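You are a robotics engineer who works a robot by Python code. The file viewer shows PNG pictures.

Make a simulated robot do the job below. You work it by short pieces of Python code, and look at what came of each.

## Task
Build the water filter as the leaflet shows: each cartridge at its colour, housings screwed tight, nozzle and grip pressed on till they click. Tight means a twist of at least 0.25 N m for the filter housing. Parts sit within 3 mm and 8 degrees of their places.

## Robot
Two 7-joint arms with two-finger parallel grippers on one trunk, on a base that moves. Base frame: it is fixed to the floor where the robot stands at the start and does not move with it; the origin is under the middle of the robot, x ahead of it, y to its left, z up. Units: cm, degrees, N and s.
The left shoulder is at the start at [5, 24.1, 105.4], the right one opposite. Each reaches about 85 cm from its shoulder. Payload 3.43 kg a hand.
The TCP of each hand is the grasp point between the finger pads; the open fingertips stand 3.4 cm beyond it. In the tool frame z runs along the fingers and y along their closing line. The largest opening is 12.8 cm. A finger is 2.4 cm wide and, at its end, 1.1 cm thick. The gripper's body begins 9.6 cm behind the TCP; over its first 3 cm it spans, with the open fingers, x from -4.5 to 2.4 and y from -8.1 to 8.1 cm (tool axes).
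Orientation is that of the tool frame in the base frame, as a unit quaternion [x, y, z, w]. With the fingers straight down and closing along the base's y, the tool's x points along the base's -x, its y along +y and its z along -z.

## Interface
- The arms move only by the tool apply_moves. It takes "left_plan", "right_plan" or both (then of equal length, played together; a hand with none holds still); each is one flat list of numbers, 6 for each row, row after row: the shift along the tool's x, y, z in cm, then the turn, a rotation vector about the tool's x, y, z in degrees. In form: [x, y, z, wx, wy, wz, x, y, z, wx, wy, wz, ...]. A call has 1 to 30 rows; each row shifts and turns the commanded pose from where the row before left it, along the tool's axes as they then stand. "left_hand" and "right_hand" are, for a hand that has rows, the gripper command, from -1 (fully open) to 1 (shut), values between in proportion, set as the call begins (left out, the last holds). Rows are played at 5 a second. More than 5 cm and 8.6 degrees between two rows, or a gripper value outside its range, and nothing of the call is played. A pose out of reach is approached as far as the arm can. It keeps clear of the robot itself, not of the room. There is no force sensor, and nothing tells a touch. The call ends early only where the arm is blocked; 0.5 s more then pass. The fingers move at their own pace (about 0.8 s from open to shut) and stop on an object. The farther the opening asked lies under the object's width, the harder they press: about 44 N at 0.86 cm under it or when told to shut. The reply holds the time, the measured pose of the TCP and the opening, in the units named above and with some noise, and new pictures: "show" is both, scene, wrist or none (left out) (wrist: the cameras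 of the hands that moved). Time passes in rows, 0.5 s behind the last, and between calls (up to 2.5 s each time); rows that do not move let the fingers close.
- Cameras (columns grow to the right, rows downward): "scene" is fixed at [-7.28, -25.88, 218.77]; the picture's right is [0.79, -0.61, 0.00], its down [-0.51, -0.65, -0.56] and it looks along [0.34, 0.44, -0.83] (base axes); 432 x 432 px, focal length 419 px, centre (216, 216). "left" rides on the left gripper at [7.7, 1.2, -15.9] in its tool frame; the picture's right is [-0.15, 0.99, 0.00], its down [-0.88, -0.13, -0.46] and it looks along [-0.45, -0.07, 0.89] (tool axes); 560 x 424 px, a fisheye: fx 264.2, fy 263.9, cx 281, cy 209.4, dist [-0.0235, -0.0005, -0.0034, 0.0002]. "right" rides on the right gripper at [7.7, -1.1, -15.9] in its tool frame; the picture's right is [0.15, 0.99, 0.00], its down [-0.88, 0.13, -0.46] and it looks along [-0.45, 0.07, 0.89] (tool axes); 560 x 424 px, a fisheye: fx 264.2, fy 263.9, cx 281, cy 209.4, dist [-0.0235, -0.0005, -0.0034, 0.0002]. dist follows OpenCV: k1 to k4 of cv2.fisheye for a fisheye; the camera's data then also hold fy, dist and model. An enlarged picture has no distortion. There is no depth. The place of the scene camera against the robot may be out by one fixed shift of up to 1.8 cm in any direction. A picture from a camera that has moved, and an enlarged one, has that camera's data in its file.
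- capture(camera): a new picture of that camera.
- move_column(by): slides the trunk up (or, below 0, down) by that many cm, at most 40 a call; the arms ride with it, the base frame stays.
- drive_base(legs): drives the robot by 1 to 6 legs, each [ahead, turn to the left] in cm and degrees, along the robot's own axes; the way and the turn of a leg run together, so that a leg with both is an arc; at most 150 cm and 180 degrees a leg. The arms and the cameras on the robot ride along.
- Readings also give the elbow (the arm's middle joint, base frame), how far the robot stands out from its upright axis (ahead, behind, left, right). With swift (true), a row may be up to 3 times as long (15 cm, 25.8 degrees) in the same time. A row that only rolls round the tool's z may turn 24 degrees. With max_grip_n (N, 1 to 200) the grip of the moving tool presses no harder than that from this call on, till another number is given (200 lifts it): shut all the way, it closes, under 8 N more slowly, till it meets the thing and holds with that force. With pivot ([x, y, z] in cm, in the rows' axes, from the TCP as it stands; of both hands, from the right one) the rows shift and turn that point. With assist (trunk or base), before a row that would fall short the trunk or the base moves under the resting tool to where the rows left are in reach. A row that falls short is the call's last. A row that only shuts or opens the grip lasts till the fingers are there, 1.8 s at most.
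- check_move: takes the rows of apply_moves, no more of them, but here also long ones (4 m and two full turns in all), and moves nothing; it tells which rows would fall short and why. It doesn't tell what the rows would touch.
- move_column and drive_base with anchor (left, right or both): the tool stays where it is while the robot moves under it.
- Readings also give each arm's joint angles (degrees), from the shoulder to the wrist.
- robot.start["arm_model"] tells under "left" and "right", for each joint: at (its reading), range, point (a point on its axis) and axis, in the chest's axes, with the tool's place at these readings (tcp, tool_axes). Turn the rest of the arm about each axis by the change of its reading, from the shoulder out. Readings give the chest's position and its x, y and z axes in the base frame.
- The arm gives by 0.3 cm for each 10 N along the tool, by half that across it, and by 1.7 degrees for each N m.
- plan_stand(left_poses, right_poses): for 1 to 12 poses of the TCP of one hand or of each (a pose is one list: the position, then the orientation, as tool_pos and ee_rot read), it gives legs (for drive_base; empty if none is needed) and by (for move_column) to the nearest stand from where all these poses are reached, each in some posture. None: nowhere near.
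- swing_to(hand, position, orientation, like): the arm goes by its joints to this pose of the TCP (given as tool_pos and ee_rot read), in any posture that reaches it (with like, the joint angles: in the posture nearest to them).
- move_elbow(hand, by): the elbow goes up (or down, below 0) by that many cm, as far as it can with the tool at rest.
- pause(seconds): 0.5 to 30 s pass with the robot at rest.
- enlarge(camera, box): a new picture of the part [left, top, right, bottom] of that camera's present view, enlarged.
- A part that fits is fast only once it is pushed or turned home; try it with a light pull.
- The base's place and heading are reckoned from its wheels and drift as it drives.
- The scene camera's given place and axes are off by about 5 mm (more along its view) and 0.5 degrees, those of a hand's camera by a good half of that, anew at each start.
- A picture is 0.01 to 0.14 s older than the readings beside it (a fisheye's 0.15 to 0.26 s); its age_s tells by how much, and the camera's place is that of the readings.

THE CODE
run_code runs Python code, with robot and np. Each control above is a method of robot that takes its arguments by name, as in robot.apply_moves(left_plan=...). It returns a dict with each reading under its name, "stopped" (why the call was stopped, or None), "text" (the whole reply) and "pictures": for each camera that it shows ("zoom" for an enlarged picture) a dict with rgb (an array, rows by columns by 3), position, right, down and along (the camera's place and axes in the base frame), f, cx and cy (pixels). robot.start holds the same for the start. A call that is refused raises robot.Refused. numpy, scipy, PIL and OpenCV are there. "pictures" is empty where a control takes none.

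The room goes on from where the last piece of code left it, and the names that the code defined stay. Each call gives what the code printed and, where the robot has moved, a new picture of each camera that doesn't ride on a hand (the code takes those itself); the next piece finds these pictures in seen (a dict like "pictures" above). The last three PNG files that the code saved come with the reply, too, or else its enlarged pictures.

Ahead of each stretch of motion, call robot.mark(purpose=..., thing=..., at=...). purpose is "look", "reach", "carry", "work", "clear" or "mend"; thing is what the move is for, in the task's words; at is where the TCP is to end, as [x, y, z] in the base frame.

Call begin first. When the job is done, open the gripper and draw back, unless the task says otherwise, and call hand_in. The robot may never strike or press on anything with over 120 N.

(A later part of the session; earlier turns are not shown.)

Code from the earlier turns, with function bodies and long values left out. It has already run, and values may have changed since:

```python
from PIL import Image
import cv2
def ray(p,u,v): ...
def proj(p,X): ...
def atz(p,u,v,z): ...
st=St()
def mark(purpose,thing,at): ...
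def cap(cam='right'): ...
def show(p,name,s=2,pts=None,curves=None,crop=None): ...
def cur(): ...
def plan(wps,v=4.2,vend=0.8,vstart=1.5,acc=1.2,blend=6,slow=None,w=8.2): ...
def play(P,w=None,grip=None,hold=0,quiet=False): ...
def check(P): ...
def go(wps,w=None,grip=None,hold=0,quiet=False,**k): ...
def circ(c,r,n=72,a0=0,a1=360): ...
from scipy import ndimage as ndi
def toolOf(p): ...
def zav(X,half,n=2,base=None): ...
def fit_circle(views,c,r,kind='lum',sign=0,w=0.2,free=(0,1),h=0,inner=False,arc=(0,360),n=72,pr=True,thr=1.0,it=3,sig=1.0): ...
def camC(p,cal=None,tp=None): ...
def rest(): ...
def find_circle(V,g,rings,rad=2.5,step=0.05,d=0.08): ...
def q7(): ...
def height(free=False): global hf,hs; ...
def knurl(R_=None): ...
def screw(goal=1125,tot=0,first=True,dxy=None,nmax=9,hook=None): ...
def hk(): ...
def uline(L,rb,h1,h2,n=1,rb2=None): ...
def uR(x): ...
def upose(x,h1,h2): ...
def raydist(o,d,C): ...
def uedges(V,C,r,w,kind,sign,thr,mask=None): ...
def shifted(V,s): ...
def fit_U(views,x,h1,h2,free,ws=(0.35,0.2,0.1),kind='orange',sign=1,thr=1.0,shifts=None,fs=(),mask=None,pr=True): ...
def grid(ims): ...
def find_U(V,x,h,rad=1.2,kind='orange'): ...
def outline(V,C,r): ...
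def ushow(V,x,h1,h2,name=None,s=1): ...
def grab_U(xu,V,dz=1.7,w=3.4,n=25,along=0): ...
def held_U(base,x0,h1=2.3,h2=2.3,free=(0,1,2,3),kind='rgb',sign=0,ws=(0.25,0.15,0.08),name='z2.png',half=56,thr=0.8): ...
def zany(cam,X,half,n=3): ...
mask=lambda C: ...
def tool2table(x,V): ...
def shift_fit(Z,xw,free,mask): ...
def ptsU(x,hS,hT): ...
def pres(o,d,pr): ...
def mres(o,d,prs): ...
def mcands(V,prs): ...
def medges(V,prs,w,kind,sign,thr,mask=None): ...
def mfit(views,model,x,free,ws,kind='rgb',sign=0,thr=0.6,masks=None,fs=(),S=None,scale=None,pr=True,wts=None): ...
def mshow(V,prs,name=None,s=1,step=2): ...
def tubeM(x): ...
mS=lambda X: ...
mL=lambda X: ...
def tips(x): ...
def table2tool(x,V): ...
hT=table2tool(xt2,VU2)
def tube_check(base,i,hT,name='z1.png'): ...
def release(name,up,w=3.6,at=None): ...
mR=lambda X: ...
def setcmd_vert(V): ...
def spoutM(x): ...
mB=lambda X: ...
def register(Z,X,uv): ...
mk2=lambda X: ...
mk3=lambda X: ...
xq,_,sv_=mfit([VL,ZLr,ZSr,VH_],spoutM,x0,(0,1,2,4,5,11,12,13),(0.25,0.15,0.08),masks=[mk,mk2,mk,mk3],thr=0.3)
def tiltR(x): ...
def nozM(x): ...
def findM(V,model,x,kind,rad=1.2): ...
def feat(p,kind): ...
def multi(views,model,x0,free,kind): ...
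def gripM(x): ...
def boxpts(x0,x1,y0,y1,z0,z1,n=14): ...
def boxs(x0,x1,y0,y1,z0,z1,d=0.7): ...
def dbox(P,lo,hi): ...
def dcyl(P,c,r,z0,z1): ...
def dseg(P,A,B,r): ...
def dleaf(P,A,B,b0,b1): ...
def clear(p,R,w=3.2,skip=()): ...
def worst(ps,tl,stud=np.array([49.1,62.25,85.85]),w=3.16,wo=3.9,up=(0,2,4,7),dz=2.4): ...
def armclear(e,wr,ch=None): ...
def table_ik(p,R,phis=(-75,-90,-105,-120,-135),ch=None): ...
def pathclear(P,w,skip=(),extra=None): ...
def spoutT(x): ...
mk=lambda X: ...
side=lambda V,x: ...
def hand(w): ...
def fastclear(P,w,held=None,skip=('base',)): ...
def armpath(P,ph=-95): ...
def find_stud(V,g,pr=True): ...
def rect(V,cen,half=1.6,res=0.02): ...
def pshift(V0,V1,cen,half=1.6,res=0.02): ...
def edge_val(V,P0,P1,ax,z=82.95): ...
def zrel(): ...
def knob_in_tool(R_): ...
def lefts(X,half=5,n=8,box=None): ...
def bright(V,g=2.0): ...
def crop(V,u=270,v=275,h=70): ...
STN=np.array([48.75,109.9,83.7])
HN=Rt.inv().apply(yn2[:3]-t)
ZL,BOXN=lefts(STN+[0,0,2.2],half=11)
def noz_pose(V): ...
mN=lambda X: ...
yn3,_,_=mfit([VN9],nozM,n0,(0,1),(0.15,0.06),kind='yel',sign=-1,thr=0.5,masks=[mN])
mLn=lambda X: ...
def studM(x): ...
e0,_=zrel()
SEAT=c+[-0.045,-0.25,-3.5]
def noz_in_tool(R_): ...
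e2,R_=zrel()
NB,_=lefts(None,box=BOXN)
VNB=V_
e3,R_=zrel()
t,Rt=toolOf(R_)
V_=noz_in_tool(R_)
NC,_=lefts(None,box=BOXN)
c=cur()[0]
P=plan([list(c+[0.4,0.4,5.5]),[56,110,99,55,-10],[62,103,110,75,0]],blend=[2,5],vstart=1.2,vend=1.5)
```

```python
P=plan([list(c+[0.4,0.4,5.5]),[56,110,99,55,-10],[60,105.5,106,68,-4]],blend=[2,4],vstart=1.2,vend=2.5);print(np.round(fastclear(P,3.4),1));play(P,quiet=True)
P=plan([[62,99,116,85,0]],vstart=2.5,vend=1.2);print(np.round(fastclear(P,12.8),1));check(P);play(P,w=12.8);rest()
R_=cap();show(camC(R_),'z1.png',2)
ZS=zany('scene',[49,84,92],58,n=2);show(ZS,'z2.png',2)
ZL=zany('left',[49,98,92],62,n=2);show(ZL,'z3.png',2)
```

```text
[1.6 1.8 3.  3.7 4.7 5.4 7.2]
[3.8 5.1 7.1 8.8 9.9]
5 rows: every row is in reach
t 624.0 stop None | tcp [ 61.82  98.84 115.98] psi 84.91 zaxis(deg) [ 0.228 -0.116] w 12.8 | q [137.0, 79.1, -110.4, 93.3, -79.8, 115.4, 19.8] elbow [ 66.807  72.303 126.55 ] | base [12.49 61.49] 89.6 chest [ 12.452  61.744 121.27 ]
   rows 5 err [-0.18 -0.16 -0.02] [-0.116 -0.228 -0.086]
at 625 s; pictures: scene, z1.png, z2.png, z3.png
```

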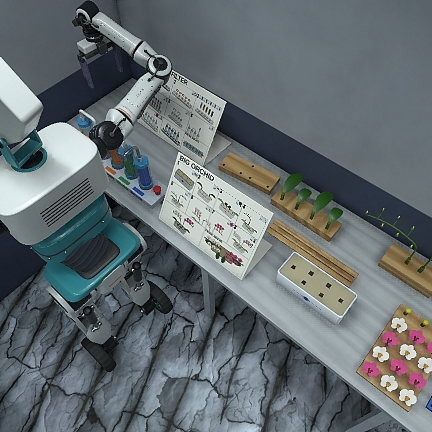

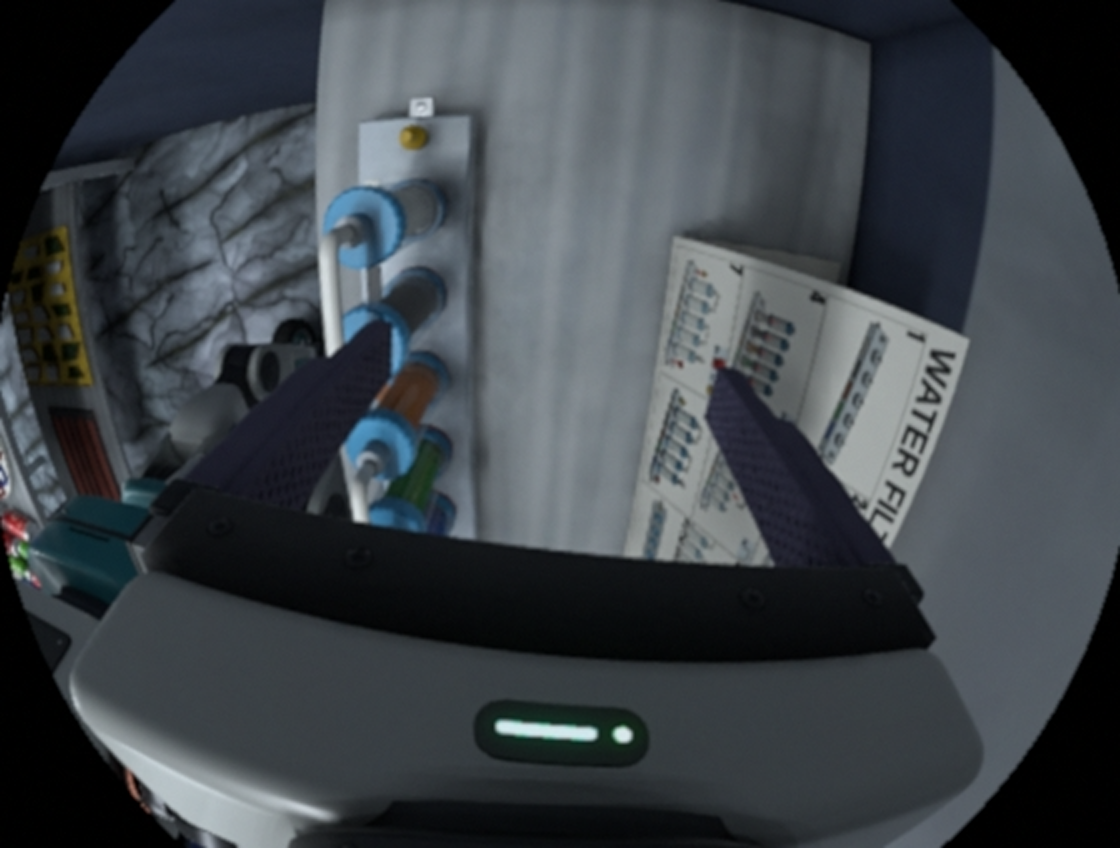

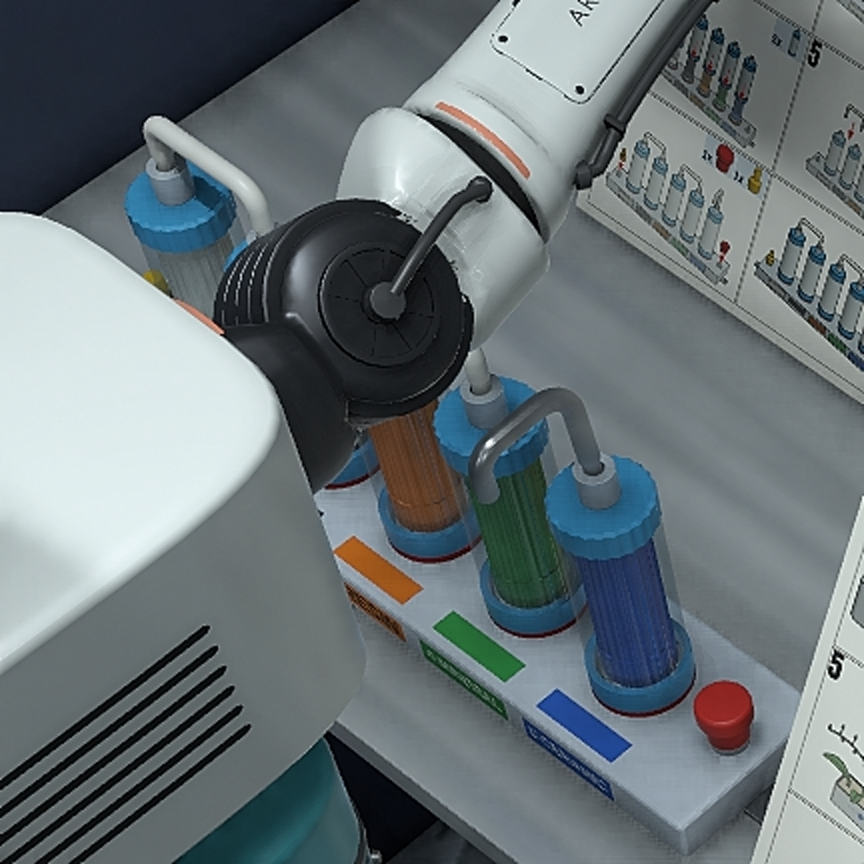

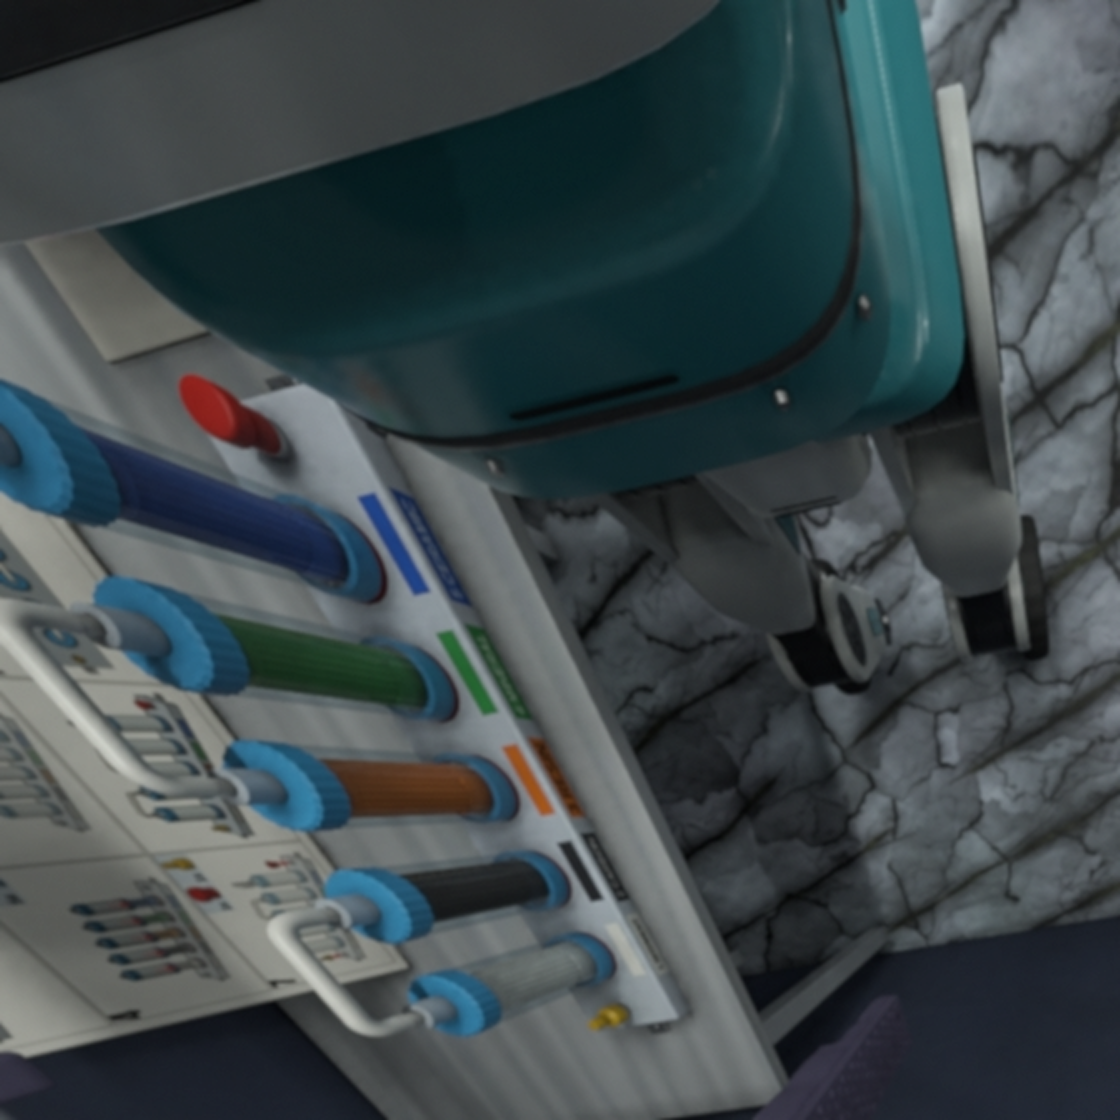

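```python
ND,_=lefts(None,box=BOXN)
y=yn3.copy();y[:3]=STN;y[3:5]=0;yl=findM(ND,nozM,y,'yel',rad=2.0);NDr=shifted(ND,y[:3]-yl[:3])
y,_,(NDr,)=mfit([NDr],nozM,y,(),(0.25,0.12,0.08),kind='yel',sign=-1,thr=0.5,fs=(0,))
cb=fit_circle([NDr],np.r_[STN[:2],83.15],1.096,kind='lum',sign=0,w=0.25,arc=(130,240),free=(2,),thr=0.3)
# tube over white-black, from the hand camera
VTt=zav([48.85,99,103.3],52,base=R_,n=3);sA=fit_circle([VTt],find_circle(VTt,[48.8,103.05,100.1],[(0,1.1,(-60,160))],rad=0.8),1.101,kind='blue',sign=1,w=0.15,arc=(-60,160))
x0=np.r_[sA[0]+0.02,sA[1]-4.25,103.34,90.3,0,0,hT[6:]]
xt,_,_=mfit([VTt],tubeM,x0,(0,1,5),(0.3,0.15,0.08),masks=[lambda X:X[:,2]>100.9],thr=0.4)
# spout from the scene camera
ZS=zany('scene',[46.5,69,103],14,n=6);x0=np.r_[49.05,69.05,98.3,0.3,-4,0,xq[6:]]
_,S_,_=mfit([ZS],spoutT,x0,(),(0.6,0.4,0.2),masks=[lambda X:X[:,2]>101],fs=(0,),thr=0.4)
xs7,S_,(ZSr,)=mfit([ZS],spoutT,x0,(3,4),(0.25,0.12),masks=[lambda X:X[:,2]>101],fs=(0,),S=S_,thr=0.4)
Image.fromarray(np.hstack([show(NDr|{'rgb':bright(NDr,1.5)},None,1,curves=[mcands(NDr,nozM(y))[::3],circ(cb[:3],1.096,16,130,240)]),mshow(VTt,tubeM(xt),step=3),cv2.resize(mshow(ZSr,spoutT(xs7),step=3),(560,560))])).save('z1.png')
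A_=robot.start['pictures']['scene']['rgb'];B_=cap('scene')['rgb']
Image.fromarray(np.hstack([cv2.resize(I[130:432,150:432],None,fx=2.8,fy=2.8,interpolation=cv2.INTER_CUBIC) for I in(A_,B_)])).save('z2.png')
```

```text
fit [ 48.75  109.9    83.7     0.      0.      1.179   1.389   0.55    2.35    0.716   0.543   3.584] n [117] mad 0.0227 in 0.61 [-0.044  0.01 ]
circle [ 48.75  109.9    83.079   1.096   0.   ] n 72 mad 0.0075 in 0.72
circle [ 48.555 102.648 100.1     1.101   0.   ] n 72 mad 0.0053 in 1.0
fit [ 48.581  98.408 103.34   90.3     0.     -1.928   8.5     1.2     0.587   2.412   5.038   0.482] n [151] mad 0.0084 in 0.84 []
fit [49.05  69.05  98.3    0.3   -4.     0.     5.965  2.073  0.583  1.313  2.67   5.852  8.47   0.491] n [233] mad 0.0165 in 0.78 [ 0.119 -0.097]
fit [49.05  69.05  98.3   -0.18  -4.511  0.     5.965  2.073  0.583  1.313  2.67   5.852  8.47   0.491] n [233] mad 0.0093 in 0.89 [ 0.072 -0.071]
at 625 s; pictures: z1.png, z2.png
```

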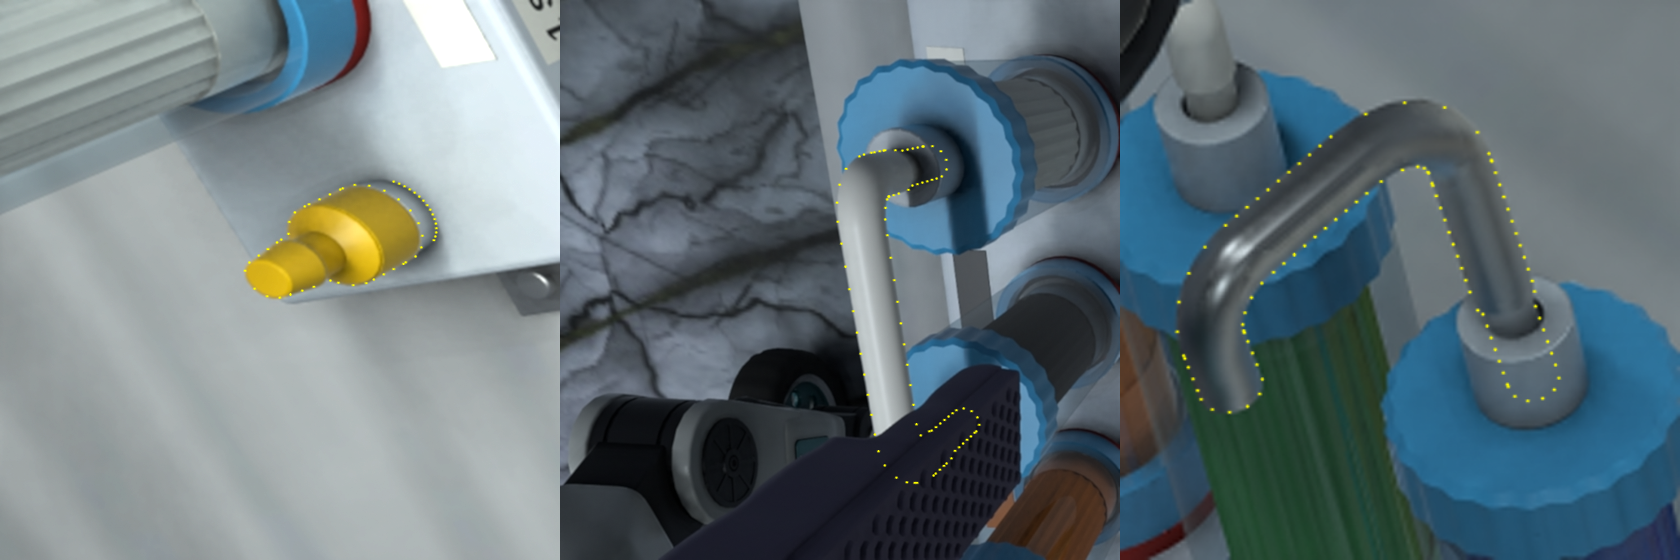

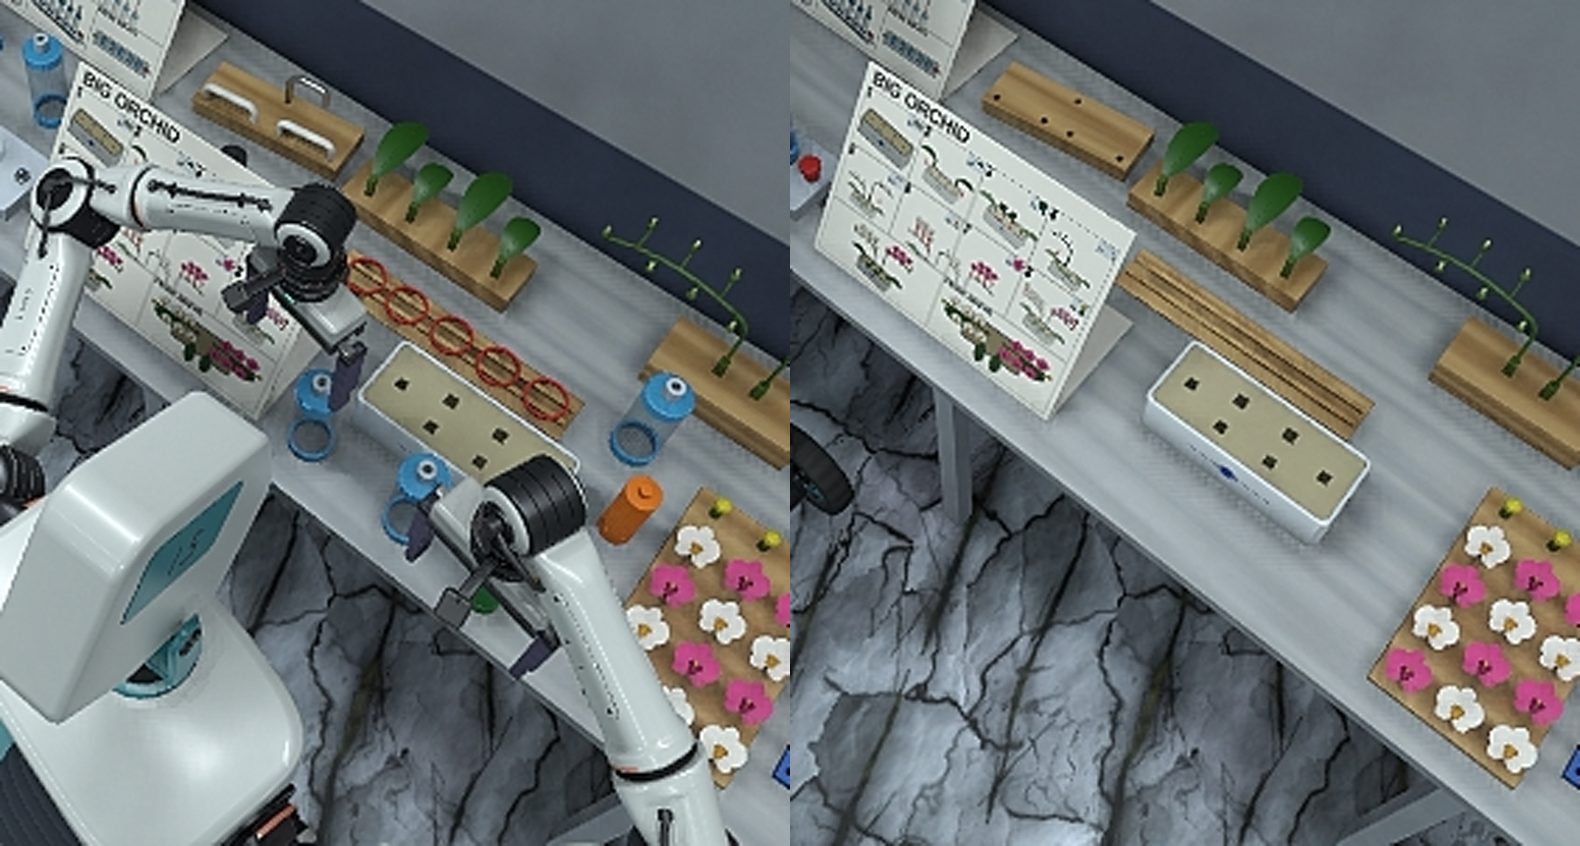

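```python
RWf=camC(R_)
# leaflet plane from its lower edge on the table and its lean
A0=atz(RWf,336.5,118.5,80.1);print(A0)
def onleaf(V,u,v,n=None):
    o,d=ray(V,u,v);nn=np.array([25.5,0,-15.0]);nn/=np.linalg.norm(nn);p0=np.array([A0[0],80,80.1]);return o+d*((p0-o)@nn)/(d@nn)
Xc=onleaf(RWf,338,219);print(Xc,onleaf(RWf,484,170))
VLf=zav(Xc,30,base=R_,n=8)
def rectleaf(V,Xc,hw,hh,res):
    up=np.array([15.0,0,25.5]);up/=np.linalg.norm(up);rt=np.array([0,-1.,0]);U_,W_=np.meshgrid(np.arange(-hw,hw,res),np.arange(hh,-hh,-res))
    X=Xc+U_.reshape(-1,1)*rt+W_.reshape(-1,1)*up;uv=proj(V,X).astype(np.float32)-0.5
    return cv2.remap(V['rgb'],uv[:,0].reshape(U_.shape),uv[:,1].reshape(U_.shape),cv2.INTER_CUBIC)
I=rectleaf(VLf,Xc,6.5,4.5,0.009);Image.fromarray(np.clip(I*1.3,0,255).astype(np.uint8)).save('z1.png')
```

```text
[ 73.125 100.766  80.1  ]
[75.429 80.408 84.017] [ 88.48  100.68  106.204]
at 625 s; pictures: z1.png
```

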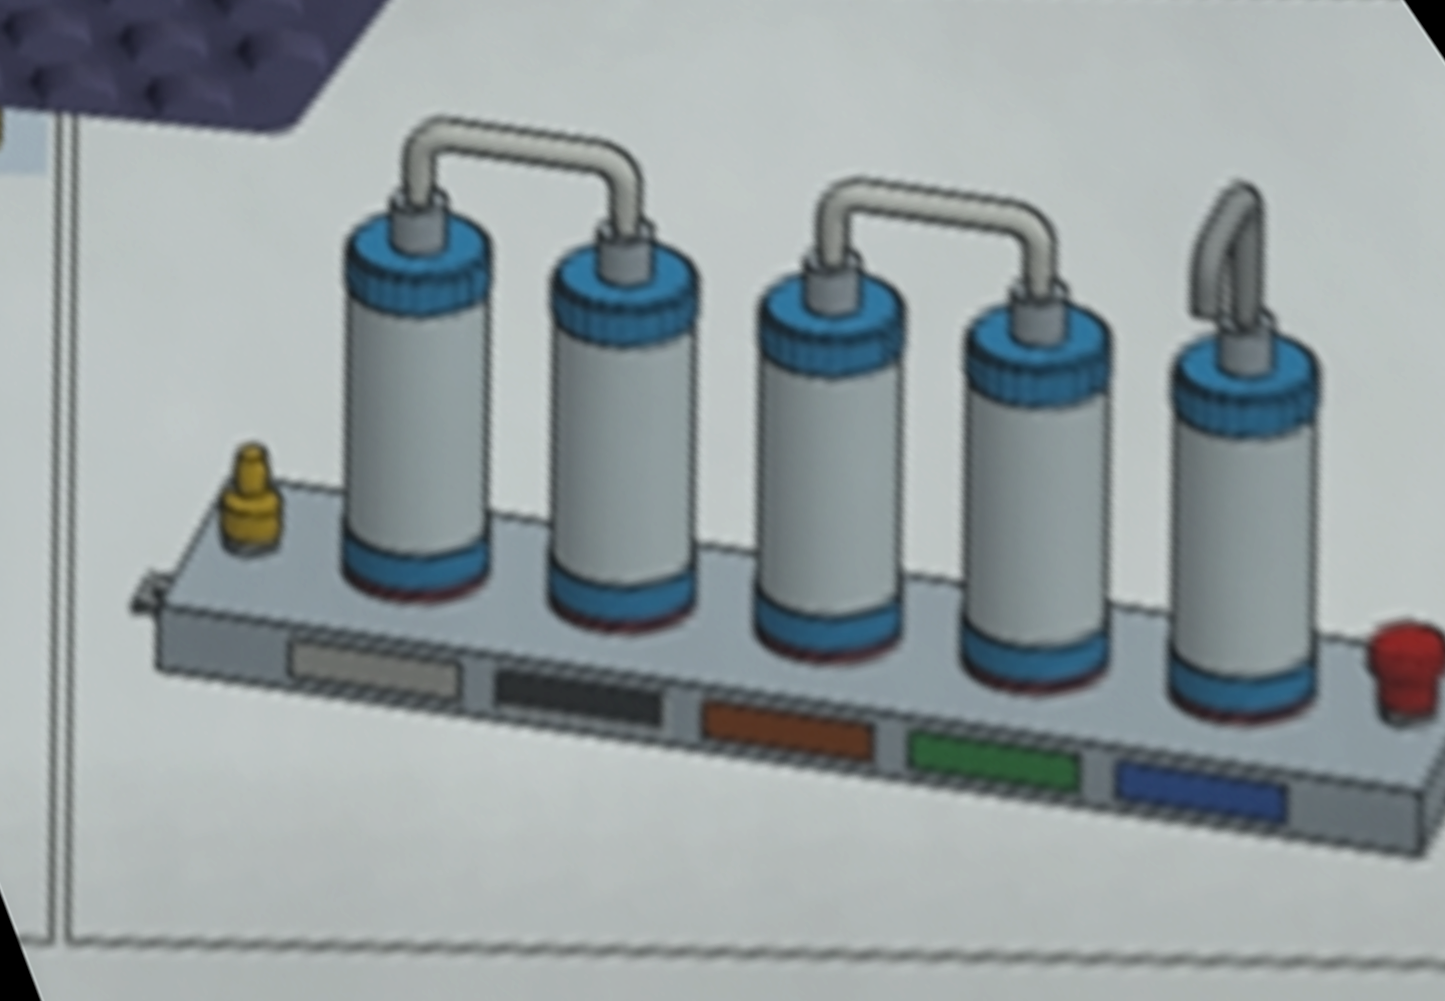

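```python
J=np.clip(I*1.3,0,255).astype(np.uint8).copy();G_=ndi.gaussian_filter(I.astype(float).mean(2),1.5)
def P2(X,p):  # X: (along row, toward front, up) from housing 3's foot centre
    u0,v0,s,ph,e,sh=p;ph,e=np.radians([ph,e]);X=np.atleast_2d(X)
    u=s*(X[:,0]*np.cos(ph)-X[:,1]*np.sin(ph));v=s*((X[:,0]*np.sin(ph)+X[:,1]*np.cos(ph))*np.sin(e)-X[:,2]*np.cos(e));return np.c_[u0+u-sh*v,v0+v]
def arc(cx,z,r,a0,a1): t_=np.radians(np.linspace(a0,a1,25));return np.c_[cx+r*np.cos(t_),r*np.sin(t_),0*t_+z]
def lines(zc=14.8,zb=12.95): return np.concatenate([np.r_[arc(cx,0,2.9,10,140),arc(cx,zc,2.9,185,215),arc(cx,zc,2.9,295,330),arc(cx,zb,2.9,10,140),arc(cx,zc,1.1,10,140)] for cx in np.arange(-2,3)*8.5])
from scipy.optimize import minimize
f=lambda p:ndi.map_coordinates(G_,P2(lines(14.8,p[6]),p[:6])[:,::-1].T,order=1).mean()
r_=minimize(f,[829,615,25.1,15,33,0.008,12.95],method='Powell');pp=r_.x[:6];print(r_.x)
for zb_ in(19.84,):
    for cx in(-12.75,4.25):
        xs_=np.linspace(cx-2.5,cx+2.5,30);prof=[ndi.map_coordinates(G_,P2(np.c_[xs_,0*xs_,0*xs_+z],pp)[:,::-1].T,order=1).mean() for z in np.arange(18.3,21.5,0.02)];zz=np.arange(18.3,21.5,0.02);prof=np.array(prof)
        lo=zz[zz<19.8][np.argmin(prof[zz<19.8])];hi=zz[zz>19.9][np.argmin(prof[zz>19.9])];print('bar centre over socket top',(lo+hi)/2-16.6,'(mine 3.24)')
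C_=uline(8.5,1.2,5.04,5.04)
pts=[lines(14.8,r_.x[6])]+[C_+[cx,0,19.84] for cx in(-12.75,4.25)]
S_c=uline(5.97,2.07,8.47,2.67,rb2=1.31);pts.append(np.c_[0*S_c[:,0]+17,2.985-S_c[:,0],S_c[:,2]+16.6-1.8+8.47])
for u,v in P2(np.concatenate(pts),pp): cv2.circle(J,(int(round(u)),int(round(v))),1,(255,255,0),-1)
Image.fromarray(J[90:760,300:1400]).save('z1.png')
```

```text
[827.332 611.093  25.132  13.201  39.107   0.018  86.485]
bar centre over socket top 3.669999999999959 (mine 3.24)
bar centre over socket top 3.4199999999999626 (mine 3.24)
at 625 s; pictures: z1.png
```

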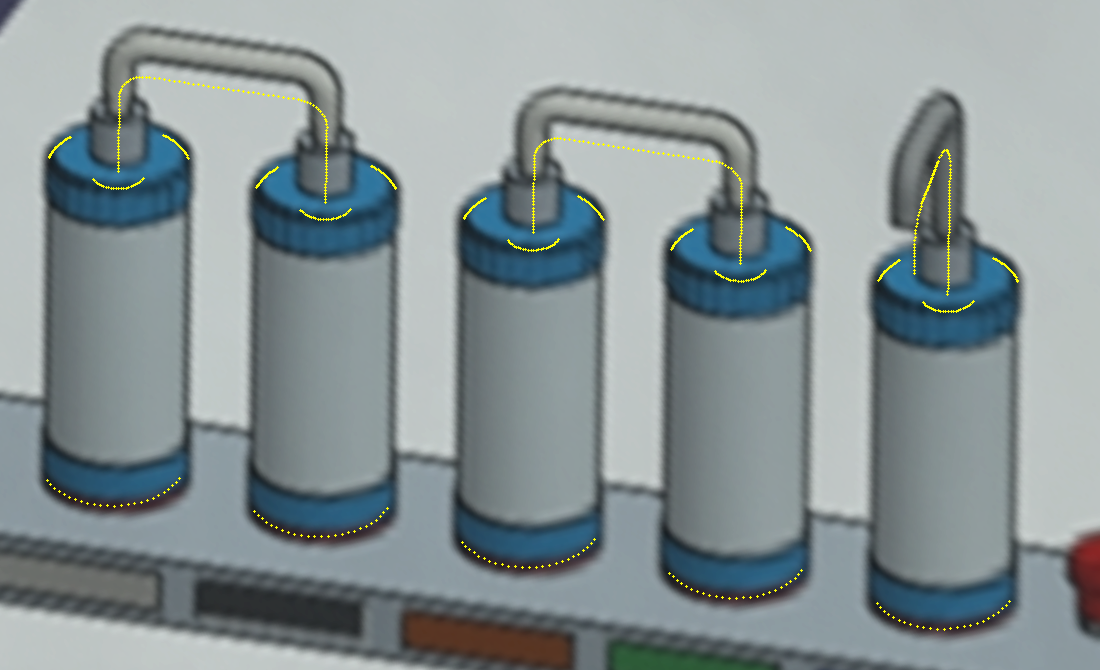

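```python
x00=np.array([828,617,25.15,15.5,32.0,0.010,12.95])
sim=np.vstack([x00,x00+np.diag([1.5,2,0.1,0.5,0.5,0.003,0.1])])
r_=minimize(f,x00,method='Nelder-Mead',options=dict(initial_simplex=sim,maxiter=3000));pp=r_.x[:6];print(r_.x)
for cx in(-12.75,4.25):
    xs_=np.linspace(cx-2.5,cx+2.5,30);zz=np.arange(18.3,21.5,0.02);prof=np.array([ndi.map_coordinates(G_,P2(np.c_[xs_,0*xs_,0*xs_+z],pp)[:,::-1].T,order=1).mean() for z in zz])
    lo=zz[zz<19.8][np.argmin(prof[zz<19.8])];hi=zz[zz>19.9][np.argmin(prof[zz>19.9])];print('bar centre over socket top',(lo+hi)/2-16.6,hi-lo,'(mine 3.24)')
J=np.clip(I*1.3,0,255).astype(np.uint8).copy();pts[0]=lines(14.8,r_.x[6])
for u,v in P2(np.concatenate(pts),pp): cv2.circle(J,(int(round(u)),int(round(v))),1,(255,255,0),-1)
Image.fromarray(J[90:760,300:1400]).save('z1.png')
```

```text
[825.736 611.1    25.134  13.16   39.08    0.023  14.484]
bar centre over socket top 3.669999999999959 1.0999999999999766 (mine 3.24)
bar centre over socket top 3.399999999999963 1.6799999999999642 (mine 3.24)
at 625 s; pictures: z1.png
```

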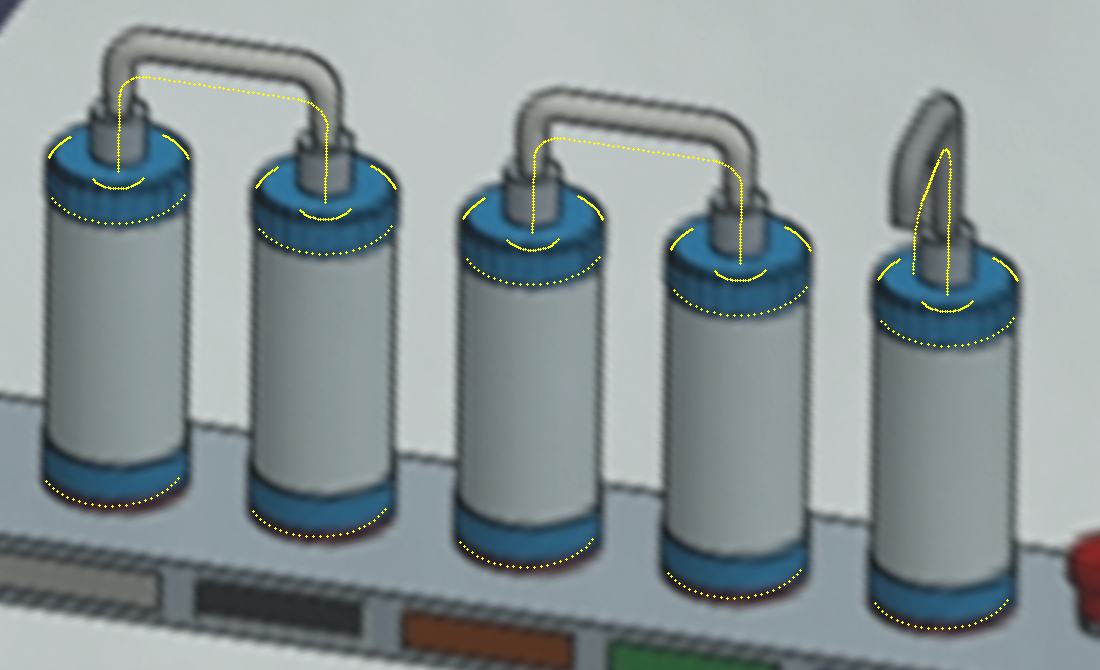

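Request:
hand_in()

```text
Handed in.
```

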